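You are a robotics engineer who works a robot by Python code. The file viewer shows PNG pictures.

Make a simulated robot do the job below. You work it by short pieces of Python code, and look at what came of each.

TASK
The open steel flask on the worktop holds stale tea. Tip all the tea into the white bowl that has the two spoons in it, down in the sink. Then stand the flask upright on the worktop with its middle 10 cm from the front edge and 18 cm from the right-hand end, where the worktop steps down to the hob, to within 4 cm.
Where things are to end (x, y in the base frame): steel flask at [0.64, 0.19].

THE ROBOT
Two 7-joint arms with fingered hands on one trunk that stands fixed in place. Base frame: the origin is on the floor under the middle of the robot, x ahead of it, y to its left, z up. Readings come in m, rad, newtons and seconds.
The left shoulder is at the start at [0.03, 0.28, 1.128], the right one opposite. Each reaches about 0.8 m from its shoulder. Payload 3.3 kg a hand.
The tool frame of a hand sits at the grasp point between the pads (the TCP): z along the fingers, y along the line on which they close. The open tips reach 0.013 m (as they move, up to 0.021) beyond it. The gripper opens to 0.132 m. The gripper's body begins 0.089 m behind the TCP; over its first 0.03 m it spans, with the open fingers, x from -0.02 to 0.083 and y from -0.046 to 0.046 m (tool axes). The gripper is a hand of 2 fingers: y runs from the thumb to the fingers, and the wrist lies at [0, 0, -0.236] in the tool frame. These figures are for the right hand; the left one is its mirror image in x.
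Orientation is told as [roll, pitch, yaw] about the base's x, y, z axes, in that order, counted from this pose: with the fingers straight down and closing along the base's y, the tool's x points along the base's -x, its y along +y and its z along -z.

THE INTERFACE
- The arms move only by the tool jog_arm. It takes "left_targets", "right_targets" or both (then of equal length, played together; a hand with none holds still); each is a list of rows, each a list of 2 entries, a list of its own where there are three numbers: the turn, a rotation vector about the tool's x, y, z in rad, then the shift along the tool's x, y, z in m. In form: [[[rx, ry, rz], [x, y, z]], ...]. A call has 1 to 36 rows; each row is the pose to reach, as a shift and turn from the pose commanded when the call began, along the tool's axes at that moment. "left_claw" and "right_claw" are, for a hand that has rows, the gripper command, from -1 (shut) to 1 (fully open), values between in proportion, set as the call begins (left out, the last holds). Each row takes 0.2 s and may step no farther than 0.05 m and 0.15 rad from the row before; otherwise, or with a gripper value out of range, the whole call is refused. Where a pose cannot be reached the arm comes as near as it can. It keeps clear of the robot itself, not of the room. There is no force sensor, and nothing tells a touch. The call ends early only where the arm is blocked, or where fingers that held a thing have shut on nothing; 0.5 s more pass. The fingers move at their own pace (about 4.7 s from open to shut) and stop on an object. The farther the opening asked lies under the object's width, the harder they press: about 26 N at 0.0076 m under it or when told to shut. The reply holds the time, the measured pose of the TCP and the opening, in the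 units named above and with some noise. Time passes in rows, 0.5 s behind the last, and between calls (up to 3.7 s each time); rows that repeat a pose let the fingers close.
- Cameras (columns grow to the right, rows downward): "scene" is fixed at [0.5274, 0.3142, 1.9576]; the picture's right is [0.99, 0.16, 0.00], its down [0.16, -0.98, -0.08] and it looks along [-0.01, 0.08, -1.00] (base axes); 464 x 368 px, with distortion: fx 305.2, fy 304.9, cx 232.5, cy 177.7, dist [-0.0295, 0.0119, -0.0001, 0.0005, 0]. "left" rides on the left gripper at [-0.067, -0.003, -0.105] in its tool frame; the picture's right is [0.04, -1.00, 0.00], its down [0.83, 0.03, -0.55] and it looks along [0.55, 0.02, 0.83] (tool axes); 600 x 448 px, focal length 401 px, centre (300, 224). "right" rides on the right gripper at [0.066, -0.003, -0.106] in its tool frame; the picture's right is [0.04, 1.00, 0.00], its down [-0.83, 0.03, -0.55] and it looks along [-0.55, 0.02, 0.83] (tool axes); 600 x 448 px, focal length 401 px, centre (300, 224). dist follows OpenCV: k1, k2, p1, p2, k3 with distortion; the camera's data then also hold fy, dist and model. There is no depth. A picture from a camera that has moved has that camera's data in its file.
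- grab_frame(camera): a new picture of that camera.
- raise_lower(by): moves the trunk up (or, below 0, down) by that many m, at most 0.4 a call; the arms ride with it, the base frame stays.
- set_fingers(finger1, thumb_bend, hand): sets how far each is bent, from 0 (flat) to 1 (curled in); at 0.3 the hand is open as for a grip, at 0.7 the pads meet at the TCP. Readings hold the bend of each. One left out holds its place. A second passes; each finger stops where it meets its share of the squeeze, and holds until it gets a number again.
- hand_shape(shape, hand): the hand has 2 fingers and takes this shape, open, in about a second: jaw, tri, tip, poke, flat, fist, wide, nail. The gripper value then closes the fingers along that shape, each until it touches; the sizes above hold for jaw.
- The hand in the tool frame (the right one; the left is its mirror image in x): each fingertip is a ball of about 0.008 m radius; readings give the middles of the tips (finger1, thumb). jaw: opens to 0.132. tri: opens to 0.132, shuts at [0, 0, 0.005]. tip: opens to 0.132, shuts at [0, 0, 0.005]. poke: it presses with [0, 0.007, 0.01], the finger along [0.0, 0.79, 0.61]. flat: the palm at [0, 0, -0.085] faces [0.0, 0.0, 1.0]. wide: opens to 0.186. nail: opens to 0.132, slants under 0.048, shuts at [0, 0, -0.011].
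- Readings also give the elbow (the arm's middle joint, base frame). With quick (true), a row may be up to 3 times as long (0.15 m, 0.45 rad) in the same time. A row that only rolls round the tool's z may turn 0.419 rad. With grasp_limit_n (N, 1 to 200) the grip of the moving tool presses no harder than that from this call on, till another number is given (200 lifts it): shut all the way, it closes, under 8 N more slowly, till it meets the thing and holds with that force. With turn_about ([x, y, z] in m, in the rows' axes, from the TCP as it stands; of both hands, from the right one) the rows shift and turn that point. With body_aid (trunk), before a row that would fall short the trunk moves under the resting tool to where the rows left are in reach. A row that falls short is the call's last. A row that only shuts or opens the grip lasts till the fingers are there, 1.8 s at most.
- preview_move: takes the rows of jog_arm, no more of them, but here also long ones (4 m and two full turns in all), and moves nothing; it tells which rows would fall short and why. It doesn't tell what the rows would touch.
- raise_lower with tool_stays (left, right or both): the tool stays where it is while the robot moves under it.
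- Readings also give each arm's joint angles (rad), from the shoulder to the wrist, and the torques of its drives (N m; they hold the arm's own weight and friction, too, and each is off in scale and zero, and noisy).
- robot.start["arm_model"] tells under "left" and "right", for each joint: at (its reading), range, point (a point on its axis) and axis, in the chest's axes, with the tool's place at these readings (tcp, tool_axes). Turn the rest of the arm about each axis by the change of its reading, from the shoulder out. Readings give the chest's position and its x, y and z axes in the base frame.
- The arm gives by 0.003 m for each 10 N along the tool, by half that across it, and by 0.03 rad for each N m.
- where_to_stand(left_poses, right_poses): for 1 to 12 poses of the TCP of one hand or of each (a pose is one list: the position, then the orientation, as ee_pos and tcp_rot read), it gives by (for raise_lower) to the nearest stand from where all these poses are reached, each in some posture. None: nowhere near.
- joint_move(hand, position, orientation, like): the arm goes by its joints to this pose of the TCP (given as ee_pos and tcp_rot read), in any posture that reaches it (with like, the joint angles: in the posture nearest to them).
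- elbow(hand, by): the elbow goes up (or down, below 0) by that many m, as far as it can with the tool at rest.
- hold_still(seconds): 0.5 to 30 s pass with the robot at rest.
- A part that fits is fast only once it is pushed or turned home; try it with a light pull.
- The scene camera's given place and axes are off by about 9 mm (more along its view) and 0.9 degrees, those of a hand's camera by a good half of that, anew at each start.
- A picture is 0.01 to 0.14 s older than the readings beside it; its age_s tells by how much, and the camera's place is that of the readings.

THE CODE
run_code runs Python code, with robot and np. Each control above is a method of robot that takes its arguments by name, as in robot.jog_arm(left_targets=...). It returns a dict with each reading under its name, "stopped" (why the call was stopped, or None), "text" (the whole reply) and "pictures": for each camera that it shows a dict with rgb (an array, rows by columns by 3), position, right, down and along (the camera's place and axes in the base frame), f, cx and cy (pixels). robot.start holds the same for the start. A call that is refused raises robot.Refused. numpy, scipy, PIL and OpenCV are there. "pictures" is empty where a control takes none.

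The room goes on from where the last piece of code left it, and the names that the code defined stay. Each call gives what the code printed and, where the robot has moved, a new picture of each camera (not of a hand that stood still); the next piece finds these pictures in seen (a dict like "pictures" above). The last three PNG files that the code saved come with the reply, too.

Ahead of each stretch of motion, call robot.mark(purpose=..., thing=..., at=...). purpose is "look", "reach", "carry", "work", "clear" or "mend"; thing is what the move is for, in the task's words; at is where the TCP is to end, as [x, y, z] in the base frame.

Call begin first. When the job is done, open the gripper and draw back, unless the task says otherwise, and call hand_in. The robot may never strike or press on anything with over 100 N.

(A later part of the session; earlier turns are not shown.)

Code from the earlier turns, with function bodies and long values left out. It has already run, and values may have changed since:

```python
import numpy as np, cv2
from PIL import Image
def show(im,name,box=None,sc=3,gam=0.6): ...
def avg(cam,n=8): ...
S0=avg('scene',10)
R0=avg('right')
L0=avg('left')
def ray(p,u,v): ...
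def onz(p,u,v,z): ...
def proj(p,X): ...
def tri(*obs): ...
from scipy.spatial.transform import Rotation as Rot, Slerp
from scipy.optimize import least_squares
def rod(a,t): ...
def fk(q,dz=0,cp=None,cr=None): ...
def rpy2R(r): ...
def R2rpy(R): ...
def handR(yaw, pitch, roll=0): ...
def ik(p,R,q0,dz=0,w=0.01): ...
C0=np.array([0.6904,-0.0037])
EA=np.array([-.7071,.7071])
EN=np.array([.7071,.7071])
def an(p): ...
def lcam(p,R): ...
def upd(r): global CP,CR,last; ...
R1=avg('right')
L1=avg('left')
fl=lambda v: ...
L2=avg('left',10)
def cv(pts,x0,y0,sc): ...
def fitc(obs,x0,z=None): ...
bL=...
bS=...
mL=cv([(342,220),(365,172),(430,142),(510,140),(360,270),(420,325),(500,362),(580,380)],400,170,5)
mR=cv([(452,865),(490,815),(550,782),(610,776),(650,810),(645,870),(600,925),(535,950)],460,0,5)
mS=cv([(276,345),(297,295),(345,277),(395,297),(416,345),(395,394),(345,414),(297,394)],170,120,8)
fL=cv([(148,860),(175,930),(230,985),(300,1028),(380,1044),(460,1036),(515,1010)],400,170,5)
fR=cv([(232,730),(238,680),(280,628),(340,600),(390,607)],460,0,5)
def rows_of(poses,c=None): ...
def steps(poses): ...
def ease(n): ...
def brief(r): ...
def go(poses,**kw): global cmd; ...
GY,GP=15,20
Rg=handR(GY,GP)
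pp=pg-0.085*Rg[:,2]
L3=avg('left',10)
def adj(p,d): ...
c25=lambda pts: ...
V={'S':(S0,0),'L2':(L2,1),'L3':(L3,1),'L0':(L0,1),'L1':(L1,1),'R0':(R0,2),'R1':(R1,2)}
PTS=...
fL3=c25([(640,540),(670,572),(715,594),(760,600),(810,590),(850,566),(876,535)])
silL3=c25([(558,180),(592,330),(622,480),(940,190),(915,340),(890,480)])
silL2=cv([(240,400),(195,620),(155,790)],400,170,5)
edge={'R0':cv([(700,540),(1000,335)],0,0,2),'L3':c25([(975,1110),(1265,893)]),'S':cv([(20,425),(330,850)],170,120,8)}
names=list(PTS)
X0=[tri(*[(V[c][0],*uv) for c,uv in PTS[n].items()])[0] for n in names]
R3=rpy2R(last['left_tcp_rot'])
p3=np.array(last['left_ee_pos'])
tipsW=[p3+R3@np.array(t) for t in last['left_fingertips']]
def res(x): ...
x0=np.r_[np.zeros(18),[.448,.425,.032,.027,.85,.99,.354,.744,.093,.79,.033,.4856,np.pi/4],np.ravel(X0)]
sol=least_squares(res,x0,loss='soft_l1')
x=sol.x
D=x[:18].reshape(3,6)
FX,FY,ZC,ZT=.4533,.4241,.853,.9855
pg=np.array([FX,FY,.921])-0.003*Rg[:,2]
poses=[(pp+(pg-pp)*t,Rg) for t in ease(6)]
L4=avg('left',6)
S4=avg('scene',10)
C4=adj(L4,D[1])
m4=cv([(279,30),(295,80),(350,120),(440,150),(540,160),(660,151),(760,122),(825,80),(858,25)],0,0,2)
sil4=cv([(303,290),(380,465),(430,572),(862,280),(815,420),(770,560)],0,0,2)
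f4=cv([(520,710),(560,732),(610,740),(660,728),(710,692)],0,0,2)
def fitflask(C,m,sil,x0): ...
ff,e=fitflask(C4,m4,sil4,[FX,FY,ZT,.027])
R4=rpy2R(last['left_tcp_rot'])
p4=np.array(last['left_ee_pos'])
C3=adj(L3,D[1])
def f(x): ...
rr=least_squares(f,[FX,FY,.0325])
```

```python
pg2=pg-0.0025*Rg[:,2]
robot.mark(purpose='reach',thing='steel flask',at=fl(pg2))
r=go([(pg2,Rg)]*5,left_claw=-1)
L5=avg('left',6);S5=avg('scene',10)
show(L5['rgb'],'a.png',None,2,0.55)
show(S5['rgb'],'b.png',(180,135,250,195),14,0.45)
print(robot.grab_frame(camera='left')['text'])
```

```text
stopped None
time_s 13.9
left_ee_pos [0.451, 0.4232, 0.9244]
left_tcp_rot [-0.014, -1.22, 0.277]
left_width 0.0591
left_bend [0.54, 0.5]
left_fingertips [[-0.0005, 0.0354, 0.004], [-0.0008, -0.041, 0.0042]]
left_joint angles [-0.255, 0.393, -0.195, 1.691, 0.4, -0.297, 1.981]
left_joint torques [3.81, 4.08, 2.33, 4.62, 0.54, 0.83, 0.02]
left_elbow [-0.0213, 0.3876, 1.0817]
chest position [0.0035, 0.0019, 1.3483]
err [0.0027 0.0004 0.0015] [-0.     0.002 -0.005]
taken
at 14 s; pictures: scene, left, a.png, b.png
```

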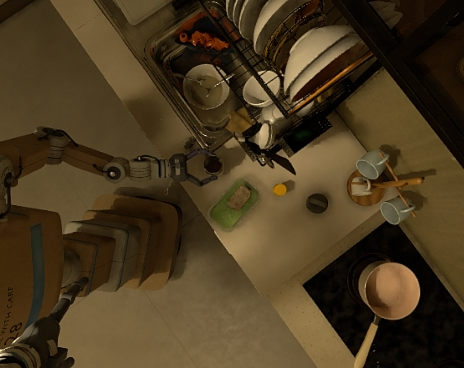

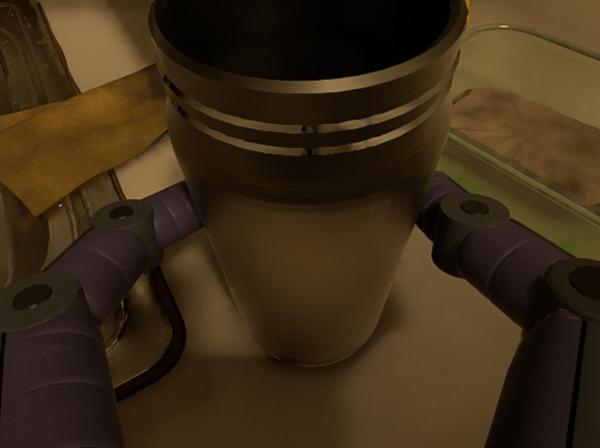

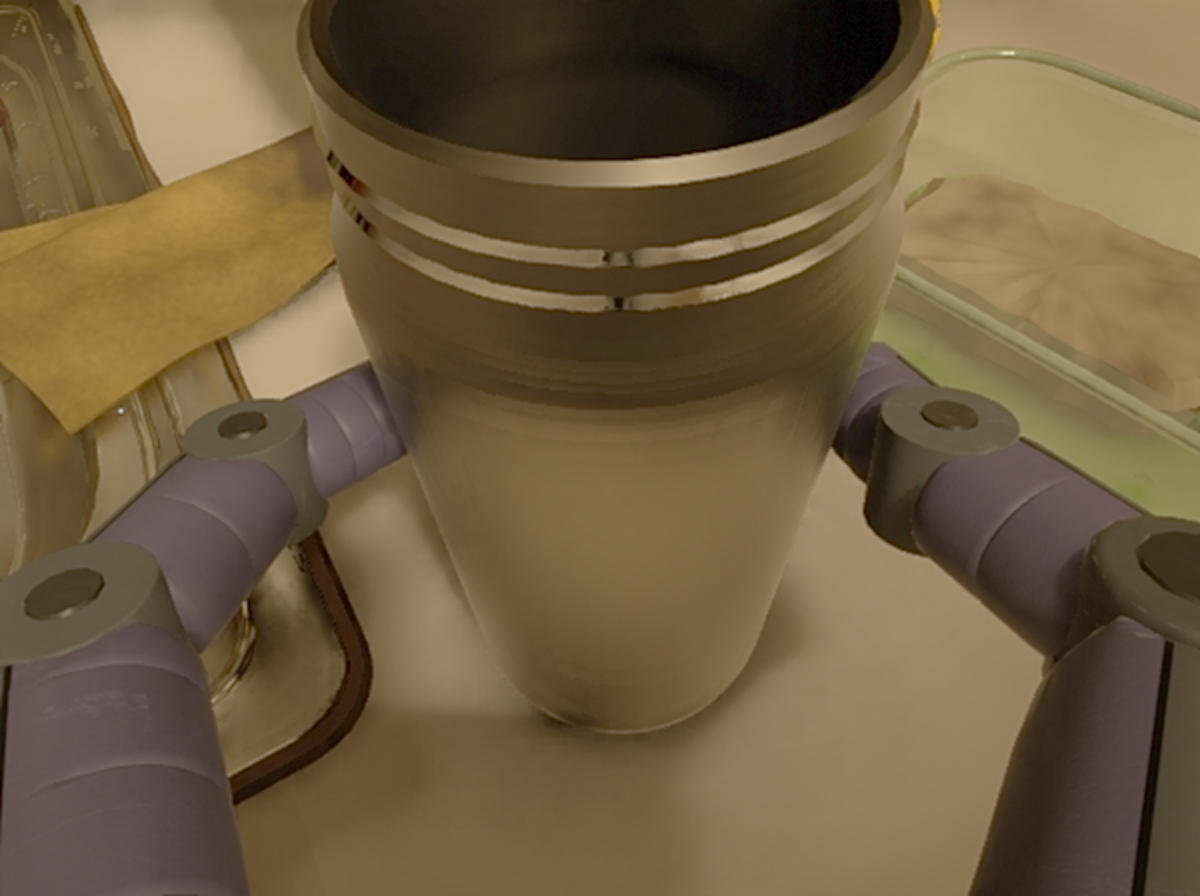

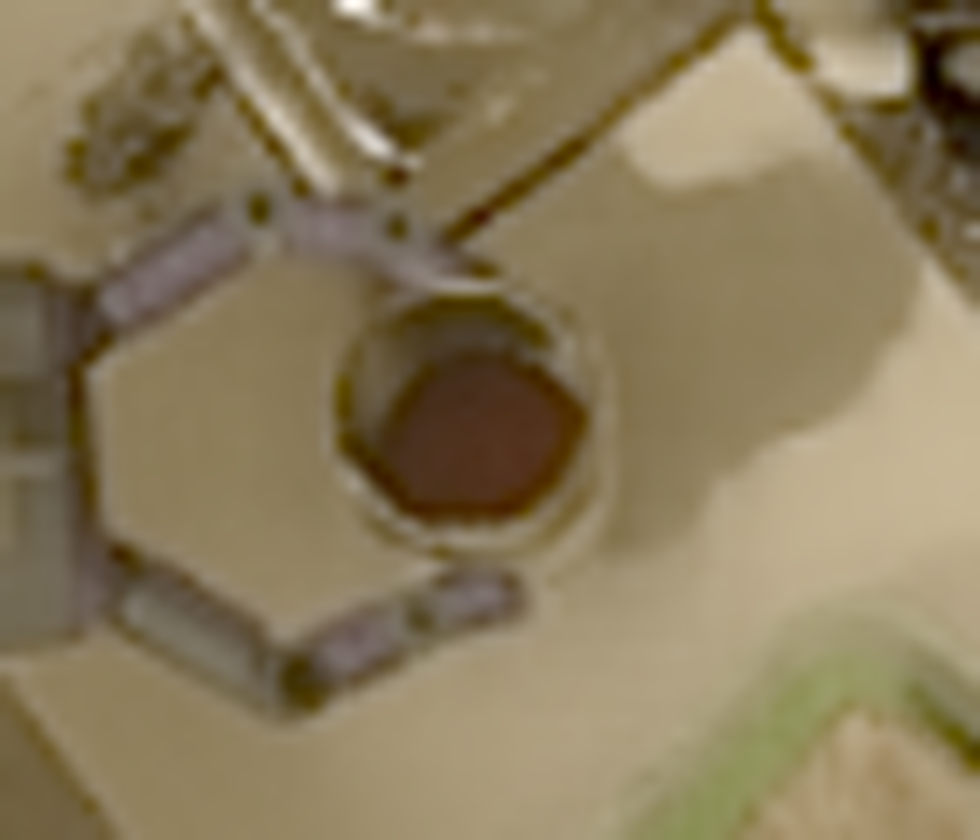

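```python
def Fr(h,th,sg): return Rot.from_euler('ZXZ',[h,th,sg],degrees=True).as_matrix()
Rrel=Fr(GY,0,0).T@Rg
cF=np.array([0.002,-0.003,0.])   # flask axis from TCP, flask frame
HT,HB=ZT-.924,.924-ZC
def pose_lip(lip,h,th,sg):
    F=Fr(h,th,sg);F0=Fr(h,th,0)
    c=np.array(lip)-F0@[0,-.029,HT]
    return c-F@cF,F@Rrel
# hand and flask as points with radii (tool frame)
HP=[]
for sgn in(1,-1):
    ch=np.array([[0,.024,-.09],[0,.060,-.046],[0,.052,-.016],[0,.04,.004]])*[1,sgn,1]
    for a,b in zip(ch,ch[1:]):
        for t in np.linspace(0,1,4): HP.append(np.r_[a+(b-a)*t,.014])
    for z in(-.09,-.115,-.138):
        for x_ in(-.022,.022): HP.append([x_,.046*sgn,z,0])
    for z in(-.09,-.125): HP.append([-.083,.035*sgn,z,0])
for z in(-.16,-.2,-.236): HP.append([0,0,z,.04])
nh=len(HP)
for zz in np.linspace(-HB,HT,6):
    for a in np.linspace(0,2*np.pi,16,endpoint=False): HP.append(np.r_[Rrel.T@(cF+[.0325*np.cos(a),.0325*np.sin(a),zz]),0])
HP=np.array(HP)
def boxd(Q,lo,hi):
    d=np.maximum(np.array(lo)-Q,Q-np.array(hi));return np.linalg.norm(np.maximum(d,0),axis=1)+np.minimum(d.max(1),0)
def segd(W,a,b):
    a=np.array(a);b=np.array(b);t=np.clip((W-a)@(b-a)/((b-a)@(b-a)),0,1);return np.linalg.norm(W-a-t[:,None]*(b-a),axis=1)
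SA=adj(S0,D[0])
sp2=onz(SA,172.5,73.5,.805);print('spoon2',sp2,an(sp2))
print('blue',tri((adj(L2,D[1]),161,205),(SA,236,50)),onz(SA,176,40,.82),onz(SA,195,51,.82),onz(SA,222,55,.82))
def clear(p,R):
    W=p+HP[:,:3]@R.T;rad=HP[:,3]
    Q=np.stack([(W[:,:2]-C0)@EA,(W[:,:2]-C0)@EN,W[:,2]],1)
    o={'front':boxd(Q,[0,0,0],[2,.19,.858]),'right':boxd(Q,[0,0,0],[.61,.6,.858]),'left':boxd(Q,[.99,0,0],[2,.6,.858]),
       'rack':boxd(Q,[.3,.295,1.02],[.72,.6,1.4]),'rack2':boxd(Q,[.74,.40,.93],[1.2,.6,1.4]),'holder':boxd(Q,[.33,.24,.93],[.48,.4,1.3]),
       'brush':segd(W,[.343,.471,.865],[.35,.52,.865])-.02,'spoon':segd(W,sp2,[.34,.76,.75])-.008,'blue':segd(W,[.23,.89,.8],[.44,.88,.8])-.04,
       'bowl':np.hypot(np.linalg.norm(W[:,:2]-[.36,.741],axis=1)-.092,W[:,2]-.787)}
    return {k:float((v-rad).min()) for k,v in o.items()}
q=np.array(last['left_joint angles'])
H=52;dd=np.array([np.sin(np.radians(H)),-np.cos(np.radians(H))])
for th,sg,zl,back in[(25,-8,.965,.04),(45,-16,.925,.035),(60,-22,.895,.03),(70,-25,.875,.03),(80,-25,.86,.028),(90,-25,.85,.025),(105,-25,.84,.02),(120,-25,.835,.015)]:
    p,R=pose_lip(np.r_[np.array([.36,.738])-back*dd,zl],H,th,sg)
    q,e=ik(p,R,q,0,.004);c=clear(p,R)
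    print(th,p.round(3),an(p).round(3),'z',R[:,2].round(2),q.round(2),round(e,4),[(k,round(v,3)) for k,v in sorted(c.items(),key=lambda t:t[1])[:3]])
```

```text
spoon2 [0.2282 0.7624 0.805 ] [0.8685 0.2149 0.805 ]
blue (array([0.4553, 0.9022, 0.79  ]), [0.0008678354830868434, 0.0008678354830866294]) [0.2217 0.8905 0.82  ] [0.3017 0.8584 0.82  ] [0.4067 0.8591 0.82  ]
25 [0.284 0.795 0.923] [0.852 0.278 0.923] z [ 0.55  0.75 -0.37] [-0.37  0.73  0.2   1.15  0.35 -0.26  2.16] 0.0 [('blue', 0.035), ('spoon', 0.05), ('front', 0.053)]
45 [0.279 0.8   0.904] [0.859 0.277 0.904] z [ 0.51  0.75 -0.42] [-0.35  0.81  0.05  1.09  0.35 -0.33  1.94] 0.0 [('blue', 0.019), ('front', 0.029), ('spoon', 0.044)]
60 [0.281 0.799 0.892] [0.857 0.278 0.892] z [ 0.44  0.76 -0.48] [-0.29  0.86 -0.07  1.07  0.32 -0.45  1.77] 0.0 [('blue', 0.014), ('front', 0.017), ('spoon', 0.048)]
70 [0.282 0.798 0.885] [0.856 0.278 0.885] z [ 0.38  0.79 -0.49] [-0.21  0.87 -0.18  1.04  0.33 -0.55  1.63] 0.0 [('blue', 0.011), ('front', 0.011), ('spoon', 0.037)]
80 [0.285 0.796 0.881] [0.852 0.279 0.881] z [ 0.31  0.84 -0.45] [-0.09  0.85 -0.33  0.96  0.44 -0.63  1.48] 0.0 [('front', 0.008), ('blue', 0.015), ('spoon', 0.031)]
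90 [0.292 0.791 0.883] [0.844 0.28  0.883] z [ 0.25  0.88 -0.4 ] [ 0.03  0.81 -0.49  0.86  0.55 -0.71  1.32] 0.0 [('front', 0.007), ('blue', 0.026), ('spoon', 0.031)]
105 [0.304 0.781 0.887] [0.828 0.282 0.887] z [ 0.18  0.94 -0.3 ] [ 0.24  0.71 -0.76  0.62  0.67 -0.79  1.16] 0.0 [('front', 0.009), ('spoon', 0.037), ('bowl', 0.046)]
120 [0.319 0.77  0.894] [0.81  0.284 0.894] z [ 0.13  0.98 -0.17] [ 0.47  0.58 -1.26  0.25  0.45 -0.94  1.4 ] 0.0002 [('front', 0.007), ('brush', 0.036), ('bowl', 0.047)]
at 14 s; pictures: none, as the robot has not moved
```

```python
from scipy.interpolate import PchipInterpolator as PI
KT=np.array([ # tilt, heading, spin, lip z, back-off
 [20,52,-6,.980,.040],[45,52,-16,.935,.035],[60,51,-22,.905,.031],[70,50,-25,.886,.030],[80,48,-27,.871,.028],[90,46,-29,.859,.025],[105,42,-33,.846,.020],[120,38,-37,.838,.015]])
KI=PI(KT[:,0],KT[:,1:])
AIM=np.array([.358,.736])
def pour_pose(th):
    h,sg,zl,back=KI(th);d=np.array([np.sin(np.radians(h)),-np.cos(np.radians(h))])
    return pose_lip(np.r_[AIM-back*d,zl],h,th,sg)
def report(poses,q=None,every=1):
    q=np.array(last['left_joint angles']) if q is None else q
    for i,(p,R) in enumerate(poses):
        q,e=ik(p,R,q,0,.004);c=clear(p,R);u=(R@Rrel.T)[:,2]
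        if i%every==0 or i==len(poses)-1: print(i,p.round(3),'tilt',round(np.degrees(np.arccos(np.clip(u[2],-1,1)))),q.round(2),round(e,4),[(k,round(v,3)) for k,v in sorted(c.items(),key=lambda t:t[1])[:3]])
    return q
def bez(P,t):
    P=np.array(P,float)
    while len(P)>1: P=P[:-1]*(1-t)+P[1:]*t
    return P[0]
sm=lambda t,a,b:(lambda s:s*s*(3-2*s))(np.clip((t-a)/(b-a),0,1))
pe,Re=pour_pose(20)
carry=[]
for t in ease(16):
    p=bez([pg2,pg2+[0,0,.09],[.39,.52,1.0],[.31,.70,.99],pe],t)
    k=sm(t,.6,1);carry.append((p,Fr(GY+(52-GY)*sm(t,.1,1),20*k,-6*k)@Rrel))
print(steps(carry));q=report(carry)
ths=[21.5,25,30,36,42,48,53,57]+list(np.linspace(60,96,16))+[99.5,103.5,108,112.5,116.5,119,120,120,120,120,120,120]
pour=[pour_pose(t) for t in ths];print(len(pour));q=report(pour,q,3)
print(robot.preview_move(left_targets=rows_of(carry+pour[1:32:2]))['text'])
```

```text
(np.float64(0.052777155720082874), 0.11004092949897414)
0 [0.448 0.423 0.926] tilt 0 [-0.25  0.4  -0.19  1.69  0.39 -0.3   1.99] 0.0 [('front', -0.003), ('right', -0.003), ('brush', 0.057)]
1 [0.448 0.424 0.936] tilt 0 [-0.26  0.41 -0.18  1.73  0.39 -0.33  1.98] 0.0 [('front', 0.007), ('right', 0.007), ('brush', 0.064)]
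2 [0.446 0.427 0.949] tilt 0 [-0.28  0.43 -0.17  1.79  0.38 -0.37  1.99] 0.0 [('front', 0.02), ('right', 0.02), ('brush', 0.064)]
3 [0.441 0.435 0.964] tilt 0 [-0.31  0.46 -0.14  1.85  0.37 -0.42  2.  ] 0.0 [('front', 0.035), ('right', 0.035), ('brush', 0.061)]
4 [0.433 0.451 0.977] tilt 0 [-0.35  0.49 -0.1   1.91  0.38 -0.45  2.02] 0.0 [('front', 0.048), ('right', 0.048), ('brush', 0.055)]
5 [0.42  0.475 0.986] tilt 0 [-0.39  0.51 -0.05  1.95  0.39 -0.49  2.05] 0.0 [('brush', 0.048), ('front', 0.057), ('right', 0.057)]
6 [0.402 0.509 0.991] tilt 0 [-0.44  0.52  0.01  1.96  0.42 -0.51  2.08] 0.0 [('brush', 0.04), ('front', 0.062), ('right', 0.062)]
7 [0.382 0.552 0.992] tilt 0 [-0.48  0.53  0.08  1.94  0.44 -0.51  2.12] 0.0 [('brush', 0.038), ('front', 0.063), ('right', 0.063)]
8 [0.36  0.599 0.988] tilt 0 [-0.51  0.54  0.16  1.88  0.45 -0.51  2.18] 0.0 [('brush', 0.049), ('front', 0.059), ('right', 0.061)]
9 [0.339 0.647 0.981] tilt 3 [-0.52  0.57  0.21  1.79  0.45 -0.5   2.22] 0.0 [('rack', 0.05), ('front', 0.051), ('right', 0.083)]
10 [0.32  0.691 0.972] tilt 8 [-0.52  0.61  0.24  1.67  0.44 -0.48  2.21] 0.0 [('rack', 0.035), ('front', 0.043), ('bowl', 0.11)]
11 [0.306 0.728 0.961] tilt 14 [-0.5   0.65  0.25  1.55  0.43 -0.45  2.19] 0.0 [('rack', 0.038), ('front', 0.041), ('spoon', 0.094)]
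12 [0.296 0.757 0.95 ] tilt 18 [-0.47  0.69  0.25  1.42  0.4  -0.4   2.2 ] 0.0 [('front', 0.044), ('rack', 0.055), ('spoon', 0.077)]
13 [0.289 0.776 0.941] tilt 19 [-0.44  0.71  0.24  1.32  0.38 -0.34  2.21] 0.0 [('front', 0.048), ('blue', 0.062), ('spoon', 0.065)]
14 [0.286 0.787 0.935] tilt 20 [-0.41  0.71  0.24  1.24  0.36 -0.3   2.22] 0.0 [('blue', 0.05), ('front', 0.051), ('spoon', 0.059)]
15 [0.285 0.791 0.933] tilt 20 [-0.4   0.72  0.23  1.22  0.35 -0.28  2.22] 0.0 [('blue', 0.046), ('front', 0.053), ('spoon', 0.057)]
36
0 [0.284 0.792 0.932] tilt 21 [-0.41  0.72  0.22  1.21  0.35 -0.28  2.21] 0.0 [('blue', 0.045), ('front', 0.052), ('spoon', 0.056)]
3 [0.279 0.796 0.921] tilt 36 [-0.41  0.79  0.13  1.17  0.36 -0.32  2.06] 0.0 [('blue', 0.033), ('front', 0.045), ('spoon', 0.048)]
6 [0.278 0.798 0.908] tilt 53 [-0.38  0.87  0.01  1.15  0.33 -0.42  1.88] 0.0 [('blue', 0.024), ('front', 0.025), ('spoon', 0.051)]
9 [0.28  0.799 0.901] tilt 62 [-0.33  0.9  -0.08  1.13  0.31 -0.49  1.77] 0.0 [('front', 0.018), ('blue', 0.019), ('spoon', 0.054)]
12 [0.282 0.799 0.896] tilt 70 [-0.28  0.92 -0.15  1.1   0.31 -0.54  1.67] 0.0 [('front', 0.014), ('blue', 0.018), ('spoon', 0.047)]
15 [0.286 0.799 0.893] tilt 77 [-0.21  0.92 -0.24  1.07  0.33 -0.59  1.57] 0.0 [('front', 0.014), ('blue', 0.019), ('spoon', 0.043)]
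18 [0.291 0.798 0.892] tilt 84 [-0.14  0.92 -0.33  1.04  0.36 -0.64  1.46] 0.0 [('front', 0.015), ('blue', 0.023), ('spoon', 0.041)]
21 [0.297 0.795 0.892] tilt 91 [-0.07  0.92 -0.42  1.    0.4  -0.69  1.34] 0.0 [('front', 0.016), ('blue', 0.029), ('spoon', 0.041)]
24 [0.305 0.792 0.892] tilt 100 [ 0.02  0.9  -0.54  0.96  0.44 -0.75  1.21] 0.0 [('front', 0.018), ('blue', 0.038), ('spoon', 0.044)]
27 [0.318 0.783 0.895] tilt 112 [ 0.17  0.86 -0.74  0.85  0.52 -0.83  1.02] 0.0 [('front', 0.012), ('spoon', 0.052), ('blue', 0.058)]
30 [0.326 0.777 0.897] tilt 120 [ 0.25  0.81 -0.87  0.76  0.57 -0.87  0.92] 0.0 [('front', 0.001), ('spoon', 0.058), ('bowl', 0.061)]
33 [0.326 0.777 0.897] tilt 120 [ 0.25  0.81 -0.87  0.76  0.57 -0.87  0.92] 0.0 [('front', 0.001), ('spoon', 0.058), ('bowl', 0.061)]
35 [0.326 0.777 0.897] tilt 120 [ 0.25  0.81 -0.87  0.76  0.57 -0.87  0.92] 0.0 [('front', 0.001), ('spoon', 0.058), ('bowl', 0.061)]
every row is in reach
left fingertips at the last pose, as now bent (base frame): [[0.352, 0.783, 0.92], [0.298, 0.778, 0.867]]
at 14 s; pictures: scene
```

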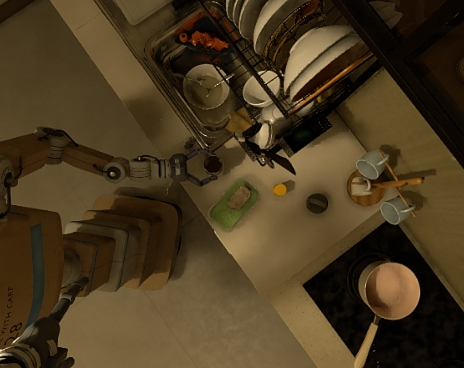

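```python
carry=[]
for t in ease(19):
    p=bez([pg2,pg2+[0,0,.09],[.39,.52,1.0],[.305,.70,.985],pe],t)
    k=sm(t,.68,1);carry.append((p,Fr(GY+(52-GY)*sm(t,.1,1),20*k,-6*k)@Rrel))
print(steps(carry))
robot.mark(purpose='carry',thing='steel flask',at=fl(pe))
r=go(carry)
L6=avg('left',6);S6=avg('scene',10)
show(L6['rgb'],'a.png',None,2,0.55)
def overlay(S,name,box=(140,20,280,150),sc=8,pts=()):
    show(S['rgb'],name,box,sc,0.55);im=np.array(Image.open(name))
    for X in pts:
        u,v=(proj(SA,X)[0]+.5-box[:2])*sc;cv2.circle(im,(int(u),int(v)),3,(255,0,0),-1)
    Image.fromarray(im).save(name)
def mouthpts(r):
    R=rpy2R(r['left_tcp_rot']);F=R@Rrel.T;p=np.array(r['left_ee_pos'])
    return [p+F@(cF+[.029*np.cos(a),.029*np.sin(a),HT]) for a in np.linspace(0,2*np.pi,8,endpoint=False)]
rim=[np.array([.36+.092*np.cos(a),.741+.092*np.sin(a),.787]) for a in np.linspace(0,2*np.pi,12,endpoint=False)]
overlay(S6,'b.png',pts=mouthpts(r)+rim+[np.r_[AIM,.75]])
```

```text
(np.float64(0.04475200387967958), 0.10190458195977946)
stopped None
time_s 18.2
left_ee_pos [0.2865, 0.7925, 0.9336]
left_tcp_rot [0.762, -1.055, 0.1]
left_width 0.0587
left_bend [0.54, 0.5]
left_fingertips [[-0.0005, 0.0354, 0.004], [-0.0007, -0.04, 0.0036]]
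left_joint angles [-0.431, 0.717, 0.248, 1.258, 0.356, -0.302, 2.218]
left_joint torques [1.36, 12.35, 5.11, 3.16, 1.54, 0.65, 0.0]
left_elbow [-0.0459, 0.4758, 1.1416]
chest position [0.0029, 0.005, 1.3478]
err [0.0015 0.0016 0.0004] [0.003 0.001 0.002]
at 18 s; pictures: scene, left, a.png, b.png
```

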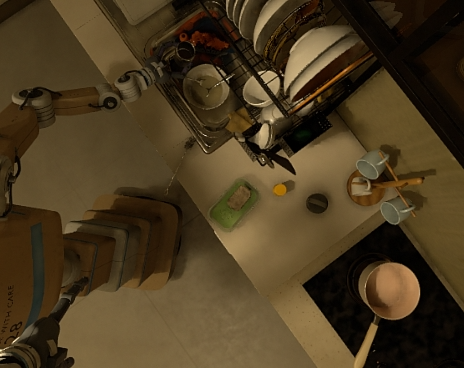

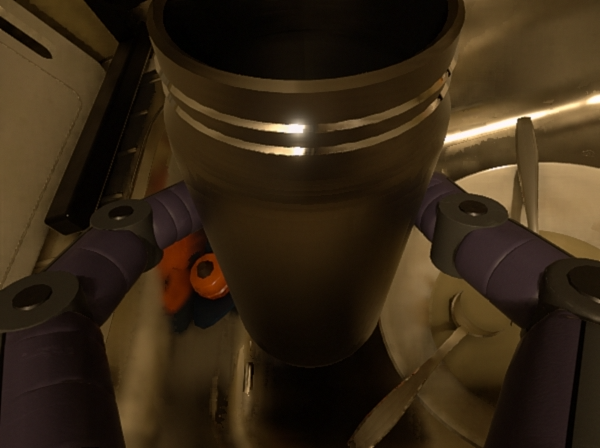

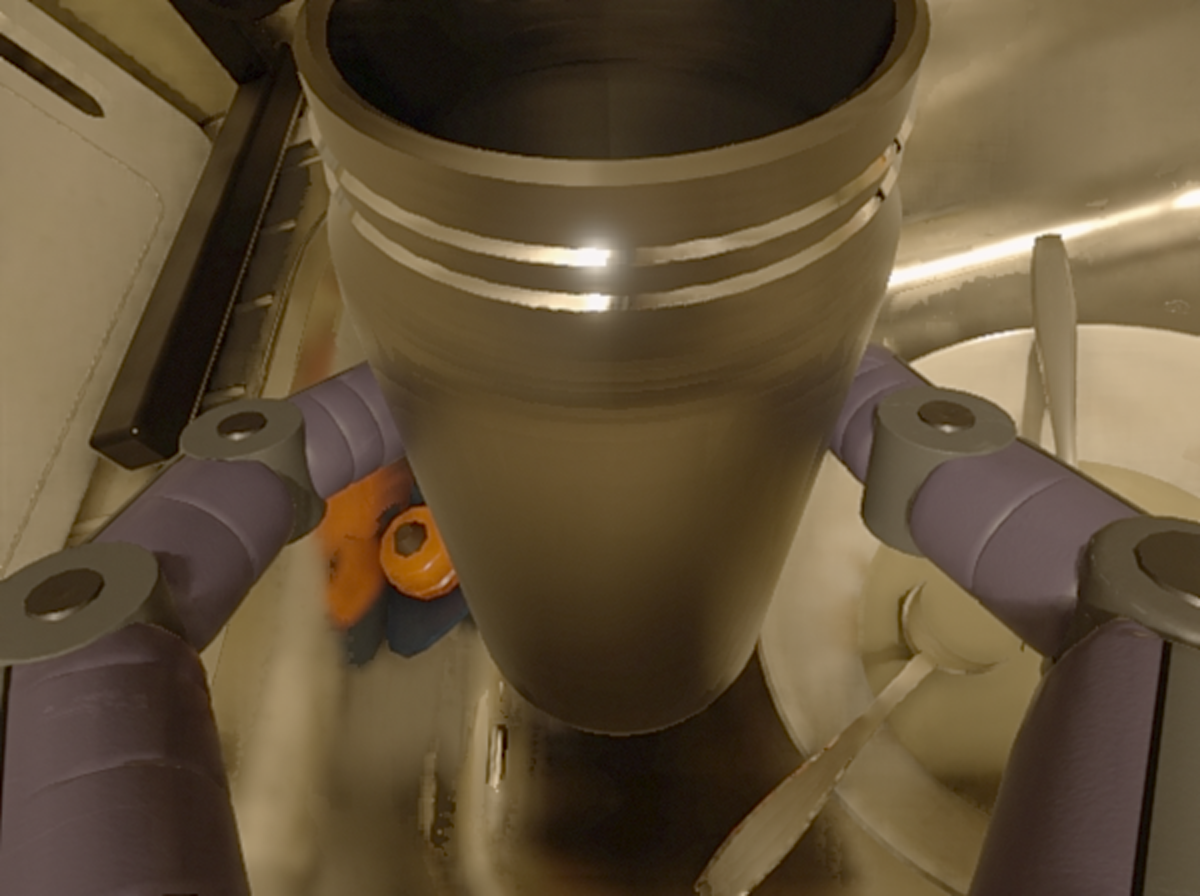

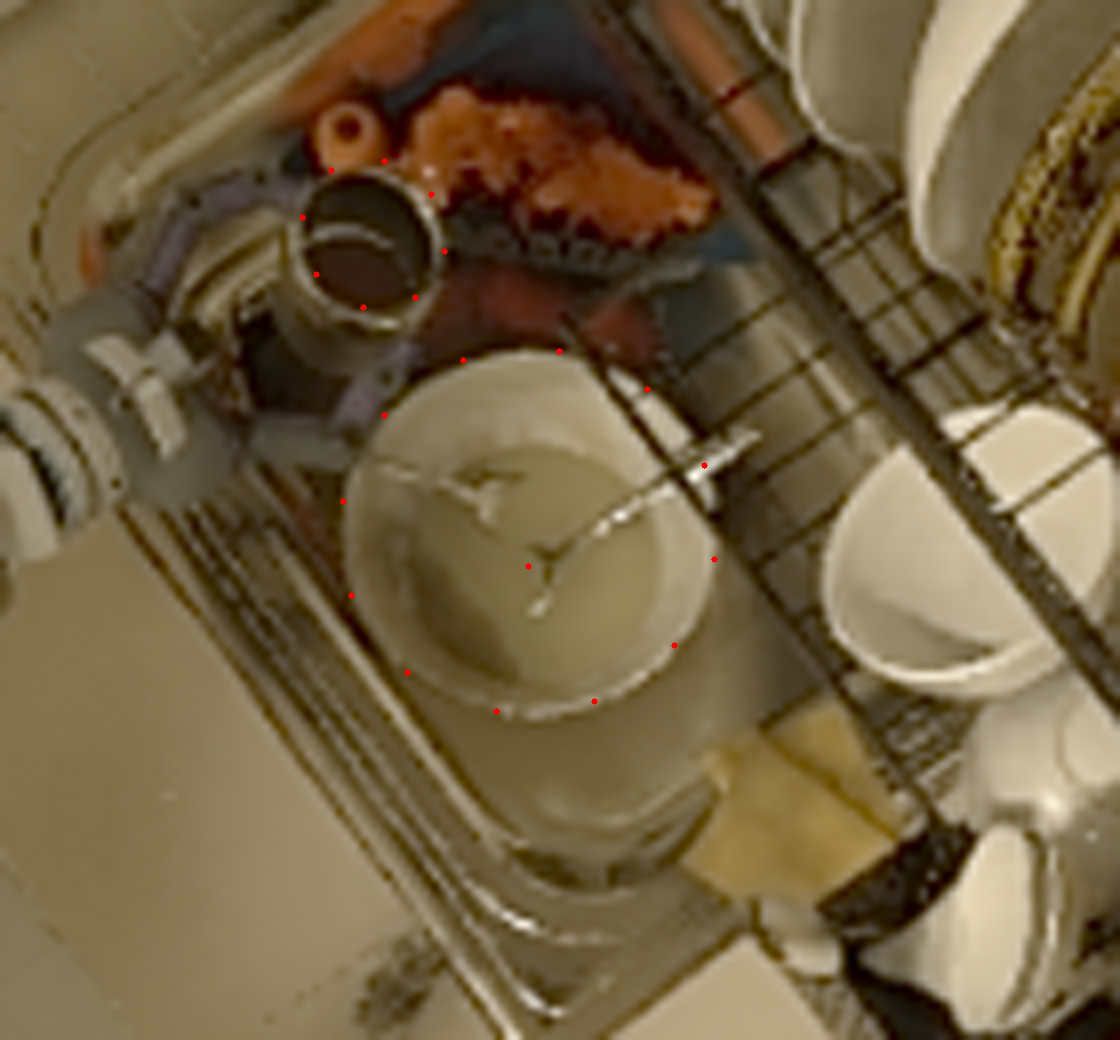

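```python
C6=adj(L6,D[1]);C2=adj(L2,D[1])
b6=cv([(915,360),(980,335),(1100,324),(1190,333),(760,650),(790,735),(870,830),(950,885)],0,0,2)
print(fitc([(C6,b6),(C2,bL)],[.36,.74,.09,.787]),fitc([(C6,b6),(C2,bL),(SA,bS)],[.36,.74,.09,.787]),fitc([(C6,b6)],[.36,.74,.09,.787],.787))
print('spoon1',tri((C6,524,118),(C2,*PTS['spoon']['L2'])))
print('spoon2',tri((C6,355,447),(SA,172.5,73.5)))
print('orange',tri((C6,205,269),(SA,*cv([(348,128)],140,20,8)[0])))
X=tri((C6,*cv([(135,430)],0,0,2)[0]),(SA,173,5));print('rack foot',X,an(X[0]),an(onz(C6,67,215,.875)))
KT=np.array([[20,52,-6,.980,.040],[45,52,-16,.935,.034],[60,51,-22,.906,.029],[70,50,-25,.889,.028],[80,48,-27,.874,.026],[90,46,-29,.862,.023],[105,42,-33,.853,.018],[120,38,-37,.855,.013]])
KI=PI(KT[:,0],KT[:,1:])
ths=[21.5,25,30,36,42,47.5,52,55.5]+list(np.linspace(58.5,96,16))+[99.5,103.5,108,112.5,116.5,119,120,120,120,120,120,120]
pour=[pour_pose(t) for t in ths];print(len(pour),steps(pour));q=report(pour,None,3)
print(robot.preview_move(left_targets=rows_of(pour))['text'])
```

```text
(array([0.3628, 0.7456, 0.0927, 0.7819]), np.float64(0.0020441059113343873)) (array([0.3607, 0.7415, 0.0916, 0.7867]), np.float64(0.003307676939775933)) (array([0.361 , 0.7459, 0.0899]), np.float64(0.0007661034462410343))
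spoon1 (array([0.461 , 0.808 , 0.7987]), [0.0005104385120453126, 0.0005104385120452376])
spoon2 (array([0.2302, 0.7656, 0.8033]), [0.0034894651136059877, 0.0034894651136060423])
orange (array([0.2455, 0.9122, 0.8208]), [0.0001501200328650591, 0.00015012003286506763])
rack foot (array([0.2066, 0.9933, 0.8765]), [0.004381864918617617, 0.004381864918617485]) [1.0471 0.3629 0.8765] [1.0448 0.366  0.875 ]
36 (np.float64(0.006929944018990843), 0.11277951794745177)
0 [0.284 0.791 0.932] tilt 21 [-0.41  0.72  0.23  1.23  0.36 -0.29  2.2 ] 0.0 [('blue', 0.045), ('front', 0.052), ('spoon', 0.056)]
3 [0.279 0.796 0.921] tilt 36 [-0.42  0.79  0.13  1.19  0.36 -0.33  2.05] 0.0 [('blue', 0.033), ('front', 0.045), ('spoon', 0.048)]
6 [0.279 0.797 0.909] tilt 52 [-0.39  0.86  0.02  1.17  0.34 -0.43  1.88] 0.0 [('blue', 0.025), ('front', 0.026), ('spoon', 0.05)]
9 [0.281 0.797 0.903] tilt 61 [-0.35  0.9  -0.05  1.16  0.32 -0.5   1.77] 0.0 [('front', 0.02), ('blue', 0.022), ('spoon', 0.055)]
12 [0.283 0.798 0.899] tilt 68 [-0.3   0.92 -0.13  1.14  0.31 -0.56  1.68] 0.0 [('front', 0.016), ('blue', 0.021), ('spoon', 0.051)]
15 [0.287 0.798 0.896] tilt 76 [-0.24  0.93 -0.21  1.11  0.33 -0.61  1.57] 0.0 [('front', 0.015), ('blue', 0.022), ('spoon', 0.047)]
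18 [0.292 0.797 0.895] tilt 84 [-0.17  0.93 -0.31  1.08  0.36 -0.66  1.46] 0.0 [('front', 0.015), ('blue', 0.026), ('spoon', 0.044)]
21 [0.298 0.794 0.895] tilt 91 [-0.09  0.93 -0.41  1.04  0.4  -0.72  1.34] 0.0 [('front', 0.016), ('blue', 0.032), ('spoon', 0.045)]
24 [0.306 0.79  0.897] tilt 100 [ 0.    0.92 -0.53  1.01  0.44 -0.79  1.2 ] 0.0 [('front', 0.018), ('blue', 0.043), ('spoon', 0.049)]
27 [0.32  0.782 0.907] tilt 112 [ 0.13  0.9  -0.73  0.96  0.53 -0.9   0.99] 0.0 [('front', 0.023), ('rack', 0.061), ('spoon', 0.063)]
30 [0.327 0.775 0.914] tilt 120 [ 0.22  0.88 -0.86  0.92  0.6  -0.96  0.88] 0.0 [('front', 0.018), ('rack', 0.048), ('rack2', 0.066)]
33 [0.327 0.775 0.914] tilt 120 [ 0.22  0.88 -0.86  0.92  0.6  -0.96  0.88] 0.0 [('front', 0.018), ('rack', 0.048), ('rack2', 0.066)]
35 [0.327 0.775 0.914] tilt 120 [ 0.22  0.88 -0.86  0.92  0.6  -0.96  0.88] 0.0 [('front', 0.018), ('rack', 0.048), ('rack2', 0.066)]
every row is in reach
left fingertips at the last pose, as now bent (base frame): [[0.353, 0.781, 0.937], [0.299, 0.777, 0.885]]
at 18 s; pictures: scene
```

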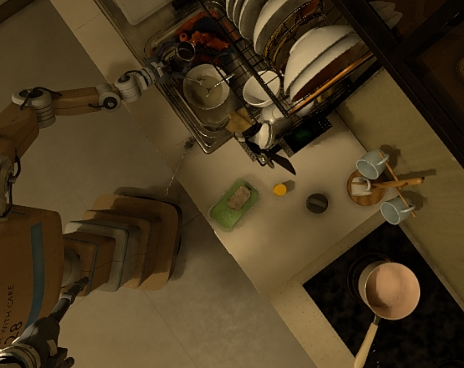

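```python
AIM=np.array([.359,.738])
KT=np.array([[20,52,-6,.980,.040],[45,52,-16,.935,.034],[60,51,-22,.906,.029],[70,50,-25,.889,.028],[80,48,-27,.874,.026],[90,46,-29,.862,.023],[105,42,-33,.853,.018],[120,37,-39,.855,.013],[135,29,-47,.858,.008]])
KI=PI(KT[:,0],KT[:,1:])
ths=[22,26.5,33,40,46.5,52,56]+list(np.linspace(59,96,15))+[99.5,104,109.5,115.5,121.5,127,131.5,134,135,135,135,135,135,135]
pour=[pour_pose(t) for t in ths];print(len(pour),steps(pour));q=report(pour,None,2)
print(pour[-1][1][:,2])
print(robot.preview_move(left_targets=rows_of(pour))['text'])
```

```text
36 (np.float64(0.00979417063956256), 0.1315731078500407)
0 [0.285 0.794 0.932] tilt 22 [-0.4   0.72  0.22  1.22  0.35 -0.29  2.2 ] 0.0 [('blue', 0.043), ('front', 0.054), ('spoon', 0.057)]
2 [0.281 0.797 0.923] tilt 33 [-0.41  0.78  0.15  1.19  0.36 -0.31  2.08] 0.0 [('blue', 0.034), ('spoon', 0.05), ('front', 0.05)]
4 [0.279 0.799 0.913] tilt 46 [-0.4   0.84  0.06  1.17  0.35 -0.39  1.94] 0.0 [('blue', 0.026), ('front', 0.034), ('spoon', 0.05)]
6 [0.281 0.799 0.906] tilt 56 [-0.37  0.88 -0.02  1.15  0.32 -0.45  1.83] 0.0 [('blue', 0.022), ('front', 0.025), ('spoon', 0.053)]
8 [0.282 0.8   0.902] tilt 62 [-0.34  0.9  -0.06  1.14  0.31 -0.5   1.77] 0.0 [('blue', 0.02), ('front', 0.021), ('spoon', 0.057)]
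10 [0.283 0.8   0.9  ] tilt 67 [-0.31  0.92 -0.11  1.13  0.3  -0.54  1.7 ] 0.0 [('front', 0.019), ('blue', 0.019), ('spoon', 0.053)]
12 [0.285 0.8   0.898] tilt 72 [-0.26  0.93 -0.17  1.12  0.31 -0.58  1.63] 0.0 [('front', 0.017), ('blue', 0.02), ('spoon', 0.049)]
14 [0.289 0.8   0.896] tilt 78 [-0.22  0.93 -0.24  1.09  0.33 -0.62  1.55] 0.0 [('front', 0.017), ('blue', 0.021), ('spoon', 0.046)]
16 [0.292 0.799 0.895] tilt 83 [-0.16  0.93 -0.31  1.07  0.35 -0.65  1.47] 0.0 [('front', 0.017), ('blue', 0.024), ('spoon', 0.045)]
18 [0.296 0.797 0.894] tilt 88 [-0.11  0.93 -0.38  1.04  0.38 -0.69  1.39] 0.0 [('front', 0.018), ('blue', 0.028), ('spoon', 0.045)]
20 [0.301 0.795 0.895] tilt 93 [-0.05  0.92 -0.45  1.02  0.41 -0.73  1.3 ] 0.0 [('front', 0.019), ('blue', 0.034), ('spoon', 0.046)]
22 [0.307 0.792 0.897] tilt 100 [ 0.01  0.92 -0.54  0.99  0.44 -0.78  1.21] 0.0 [('front', 0.02), ('blue', 0.042), ('spoon', 0.049)]
24 [0.318 0.786 0.905] tilt 110 [ 0.11  0.91 -0.68  0.97  0.49 -0.87  1.05] 0.0 [('front', 0.025), ('spoon', 0.06), ('blue', 0.062)]
26 [0.331 0.777 0.915] tilt 122 [ 0.24  0.89 -0.86  0.92  0.55 -0.98  0.86] 0.0 [('front', 0.02), ('rack', 0.047), ('rack2', 0.062)]
28 [0.342 0.767 0.922] tilt 132 [ 0.34  0.86 -1.04  0.85  0.6  -1.05  0.71] 0.0 [('front', 0.013), ('rack', 0.04), ('rack2', 0.057)]
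30 [0.346 0.763 0.924] tilt 135 [ 0.38  0.84 -1.1   0.82  0.62 -1.07  0.67] 0.0 [('front', 0.01), ('rack', 0.041), ('rack2', 0.056)]
32 [0.346 0.763 0.924] tilt 135 [ 0.38  0.84 -1.1   0.82  0.62 -1.07  0.67] 0.0 [('front', 0.01), ('rack', 0.041), ('rack2', 0.056)]
34 [0.346 0.763 0.924] tilt 135 [ 0.38  0.84 -1.1   0.82  0.62 -1.07  0.67] 0.0 [('front', 0.01), ('rack', 0.041), ('rack2', 0.056)]
35 [0.346 0.763 0.924] tilt 135 [ 0.38  0.84 -1.1   0.82  0.62 -1.07  0.67] 0.0 [('front', 0.01), ('rack', 0.041), ('rack2', 0.056)]
[ 0.2077  0.9472 -0.2441]
every row is in reach
left fingertips at the last pose, as now bent (base frame): [[0.377, 0.765, 0.94], [0.312, 0.77, 0.904]]
at 18 s; pictures: scene
```

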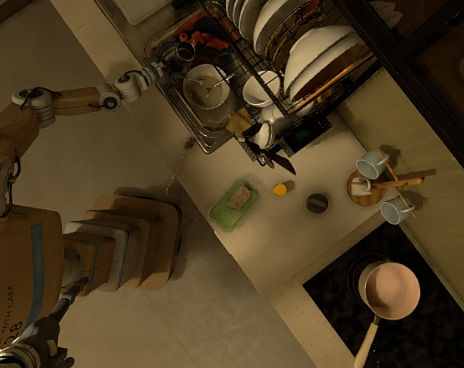

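```python
KT[-1,3]=.869;KT[-2,3]=.858;KT[-3,3]=.854;KI=PI(KT[:,0],KT[:,1:])
pour=[pour_pose(t) for t in ths];print(steps(pour),min(min(clear(*P).values()) for P in pour))
robot.mark(purpose='work',thing='steel flask, tea into the white bowl',at=fl(pour[-1][0]))
r=go(pour)
L7=avg('left',4);S7=avg('scene',8)
show(L7['rgb'],'a.png',None,2,0.55)
overlay(S7,'b.png',pts=mouthpts(r))
if r['pictures']: overlay(r['pictures']['scene'],'c.png')
```

```text
(np.float64(0.010552120532458508), 0.1315731078500407) 0.01695095507589902
stopped None
time_s 25.4
left_ee_pos [0.3466, 0.7631, 0.9355]
left_tcp_rot [1.096, 1.003, -0.622]
left_width 0.0586
left_bend [0.54, 0.5]
left_fingertips [[-0.0005, 0.0354, 0.004], [-0.0007, -0.04, 0.0036]]
left_joint angles [0.356, 0.901, -1.1, 0.934, 0.651, -1.133, 0.637]
left_joint torques [6.93, 12.11, 3.42, -0.52, 1.26, -0.17, -0.01]
left_elbow [0.1021, 0.4921, 1.1634]
chest position [0.0034, 0.004, 1.3475]
err [ 0.0007 -0.0002  0.    ] [ 0.003 -0.     0.004]
at 32 s; pictures: scene, left, a.png, b.png
```

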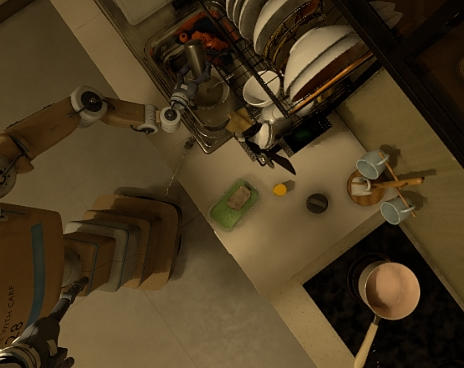

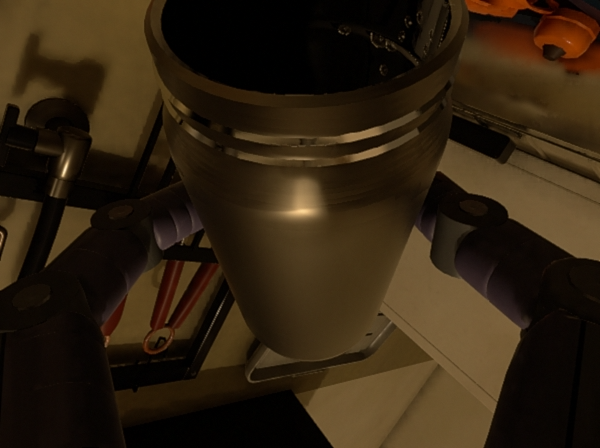

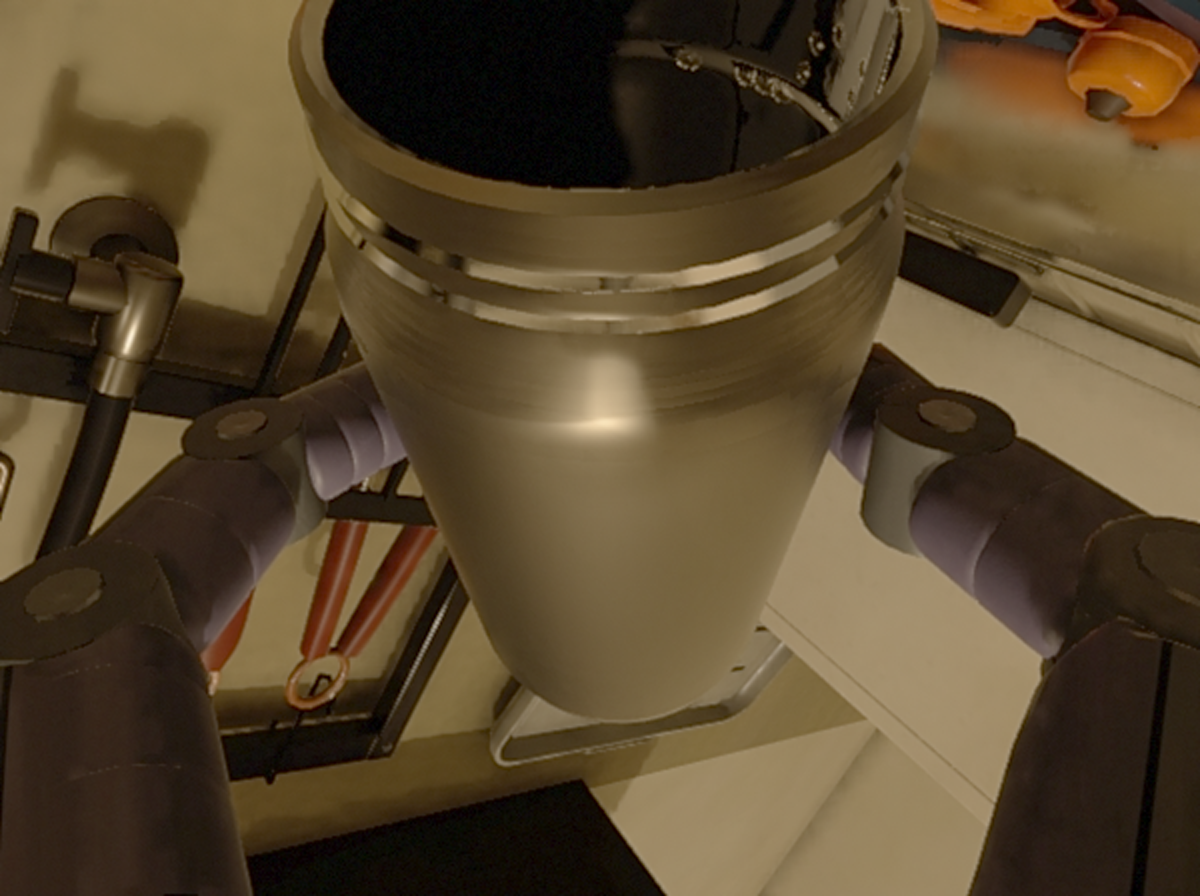

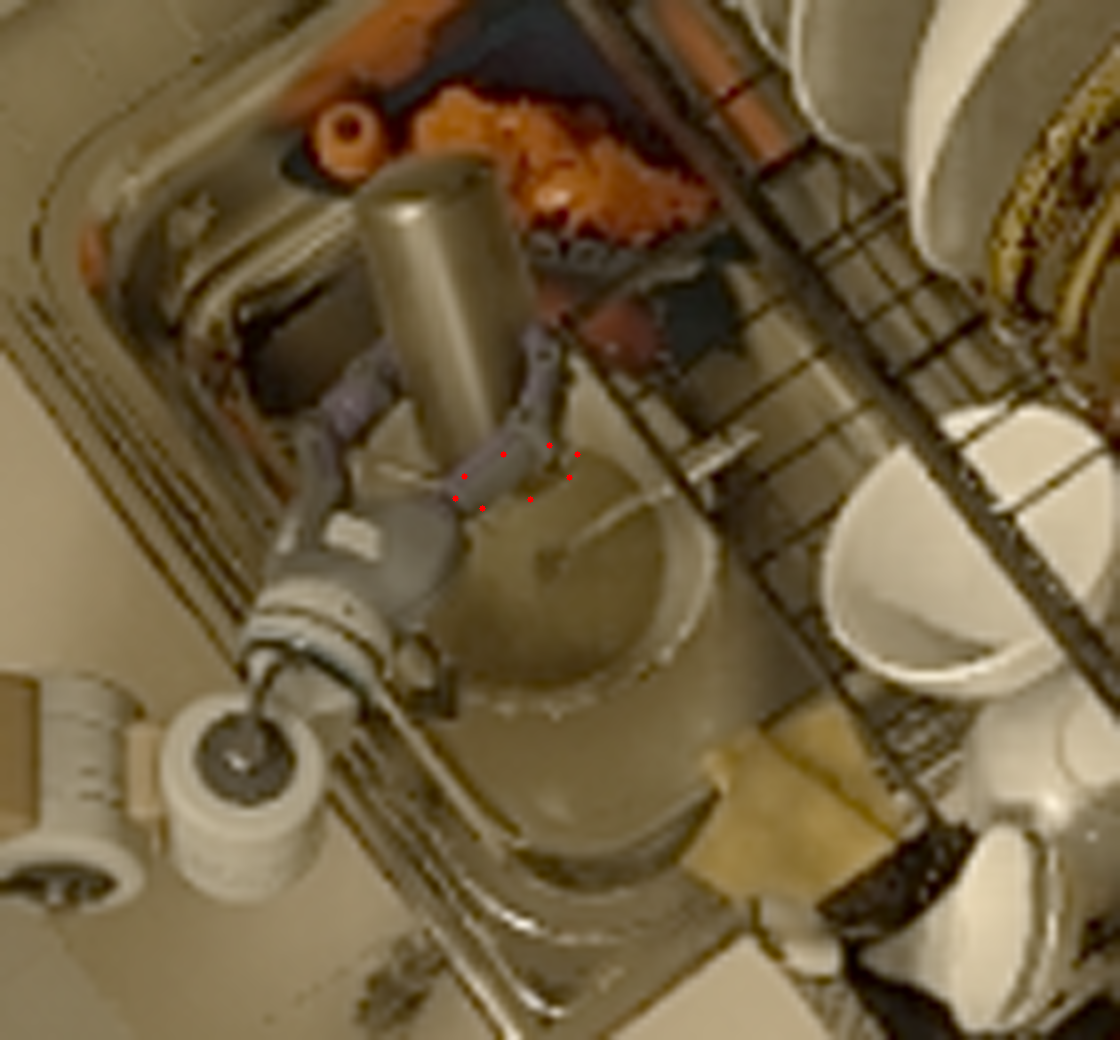

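```python
def toolcam(L,r):
    C=adj(L,D[1]);R=rpy2R(r['left_tcp_rot']);p=np.array(r['left_ee_pos']);q=dict(C)
    q['position']=R.T@(C['position']-p)
    for k in('right','down','along'): q[k]=R.T@C[k]
    return q
TC=dict(C4);TC['position']=R4.T@(C4['position']-p4)
for k in('right','down','along'): TC[k]=R4.T@C4[k]
def inhand(m,sil,bot,dims=None):
    # flask pose in the nominal flask frame; x: centre of mouth (3), lean (2)
    def f(x):
        Rl_=Rot.from_rotvec([x[3],x[4],0]).as_matrix();o=[]
        rm,H,rb,rs=dims
        def loc(u,v):
            a,d=ray(TC,u,v);return Rl_.T@(Rrel@a-x[:3]),Rl_.T@(Rrel@d)
        for u,v in m: a,d=loc(u,v);o.append(np.linalg.norm((a-d*a[2]/d[2])[:2])-rm)
        for u,v in bot: a,d=loc(u,v);o.append(np.linalg.norm((a+d*(-H-a[2])/d[2])[:2])-rb)
        for u,v in sil: a,d=loc(u,v);d2=d[:2]/np.linalg.norm(d[:2]);o.append(.5*(abs(a[0]*d2[1]-a[1]*d2[0])-rs))
        return o
    s_=least_squares(f,[0,0,.06,0,0]);x=s_.x;Rl_=Rot.from_rotvec([x[3],x[4],0]).as_matrix()
    print('mouth',x[:3],'lean',np.degrees(x[3:]),'base',x[:3]+Rl_@[0,0,-.1325],'res',np.abs(s_.fun).max());return x
dims=(.0266,.1305,.0292,.0325)
c2=lambda p:cv(p,0,0,2)
x4=inhand(m4,sil4,f4,dims)
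x6=inhand(c2([(327,25),(345,75),(400,120),(490,150),(590,160),(700,150),(800,120),(865,75),(895,20)]),c2([(342,290),(410,465),(455,565),(888,280),(840,420),(787,560)]),c2([(520,697),(570,726),(625,736),(680,722),(730,685)]),dims)
x7=inhand(c2([(322,40),(340,95),(400,143),(490,176),(590,188),(700,180),(800,148),(870,100),(903,35)]),c2([(337,290),(410,465),(455,565),(892,280),(840,420),(785,560)]),c2([(520,682),(570,711),(625,722),(680,709),(730,672)]),dims)
# glass dish rim
for z in(.89,.9,.91,.92,.93):
    a,b=[onz(SA,*uv,z) for uv in cv([(535,480),(320,725)],170,120,8)];d=(b-a)/np.linalg.norm(b-a)
    print(z,[round(float(np.cross(d,onz(C3,*uv,z)-a)[2]),4) for uv in c25([(1020,198),(1470,435)])])
print([onz(SA,*uv,.91).round(3) for uv in cv([(565,460),(718,600),(470,900),(303,765)],170,120,8)])
```

```text
mouth [ 0.0005 -0.0009  0.0625] lean [0.4254 0.2266] base [ 0.    0.   -0.07] res 0.00041761064223879915
mouth [ 0.0023 -0.0045  0.0611] lean [0.5732 0.6161] base [ 0.0008 -0.0032 -0.0713] res 0.0006143397340042864
mouth [-0.0004 -0.0046  0.0616] lean [ 0.537  -1.8495] base [ 0.0039 -0.0034 -0.0708] res 0.0006066344433953014
0.89 [0.0109, 0.0083]
0.9 [-0.0027, -0.0051]
0.91 [-0.0163, -0.0185]
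0.92 [-0.0298, -0.0319]
0.93 [-0.0434, -0.0453]
[array([0.548, 0.399, 0.91 ]), array([0.621, 0.35 , 0.91 ]), array([0.538, 0.209, 0.91 ]), array([0.459, 0.253, 0.91 ])]
at 32 s; pictures: none, as the robot has not moved
```

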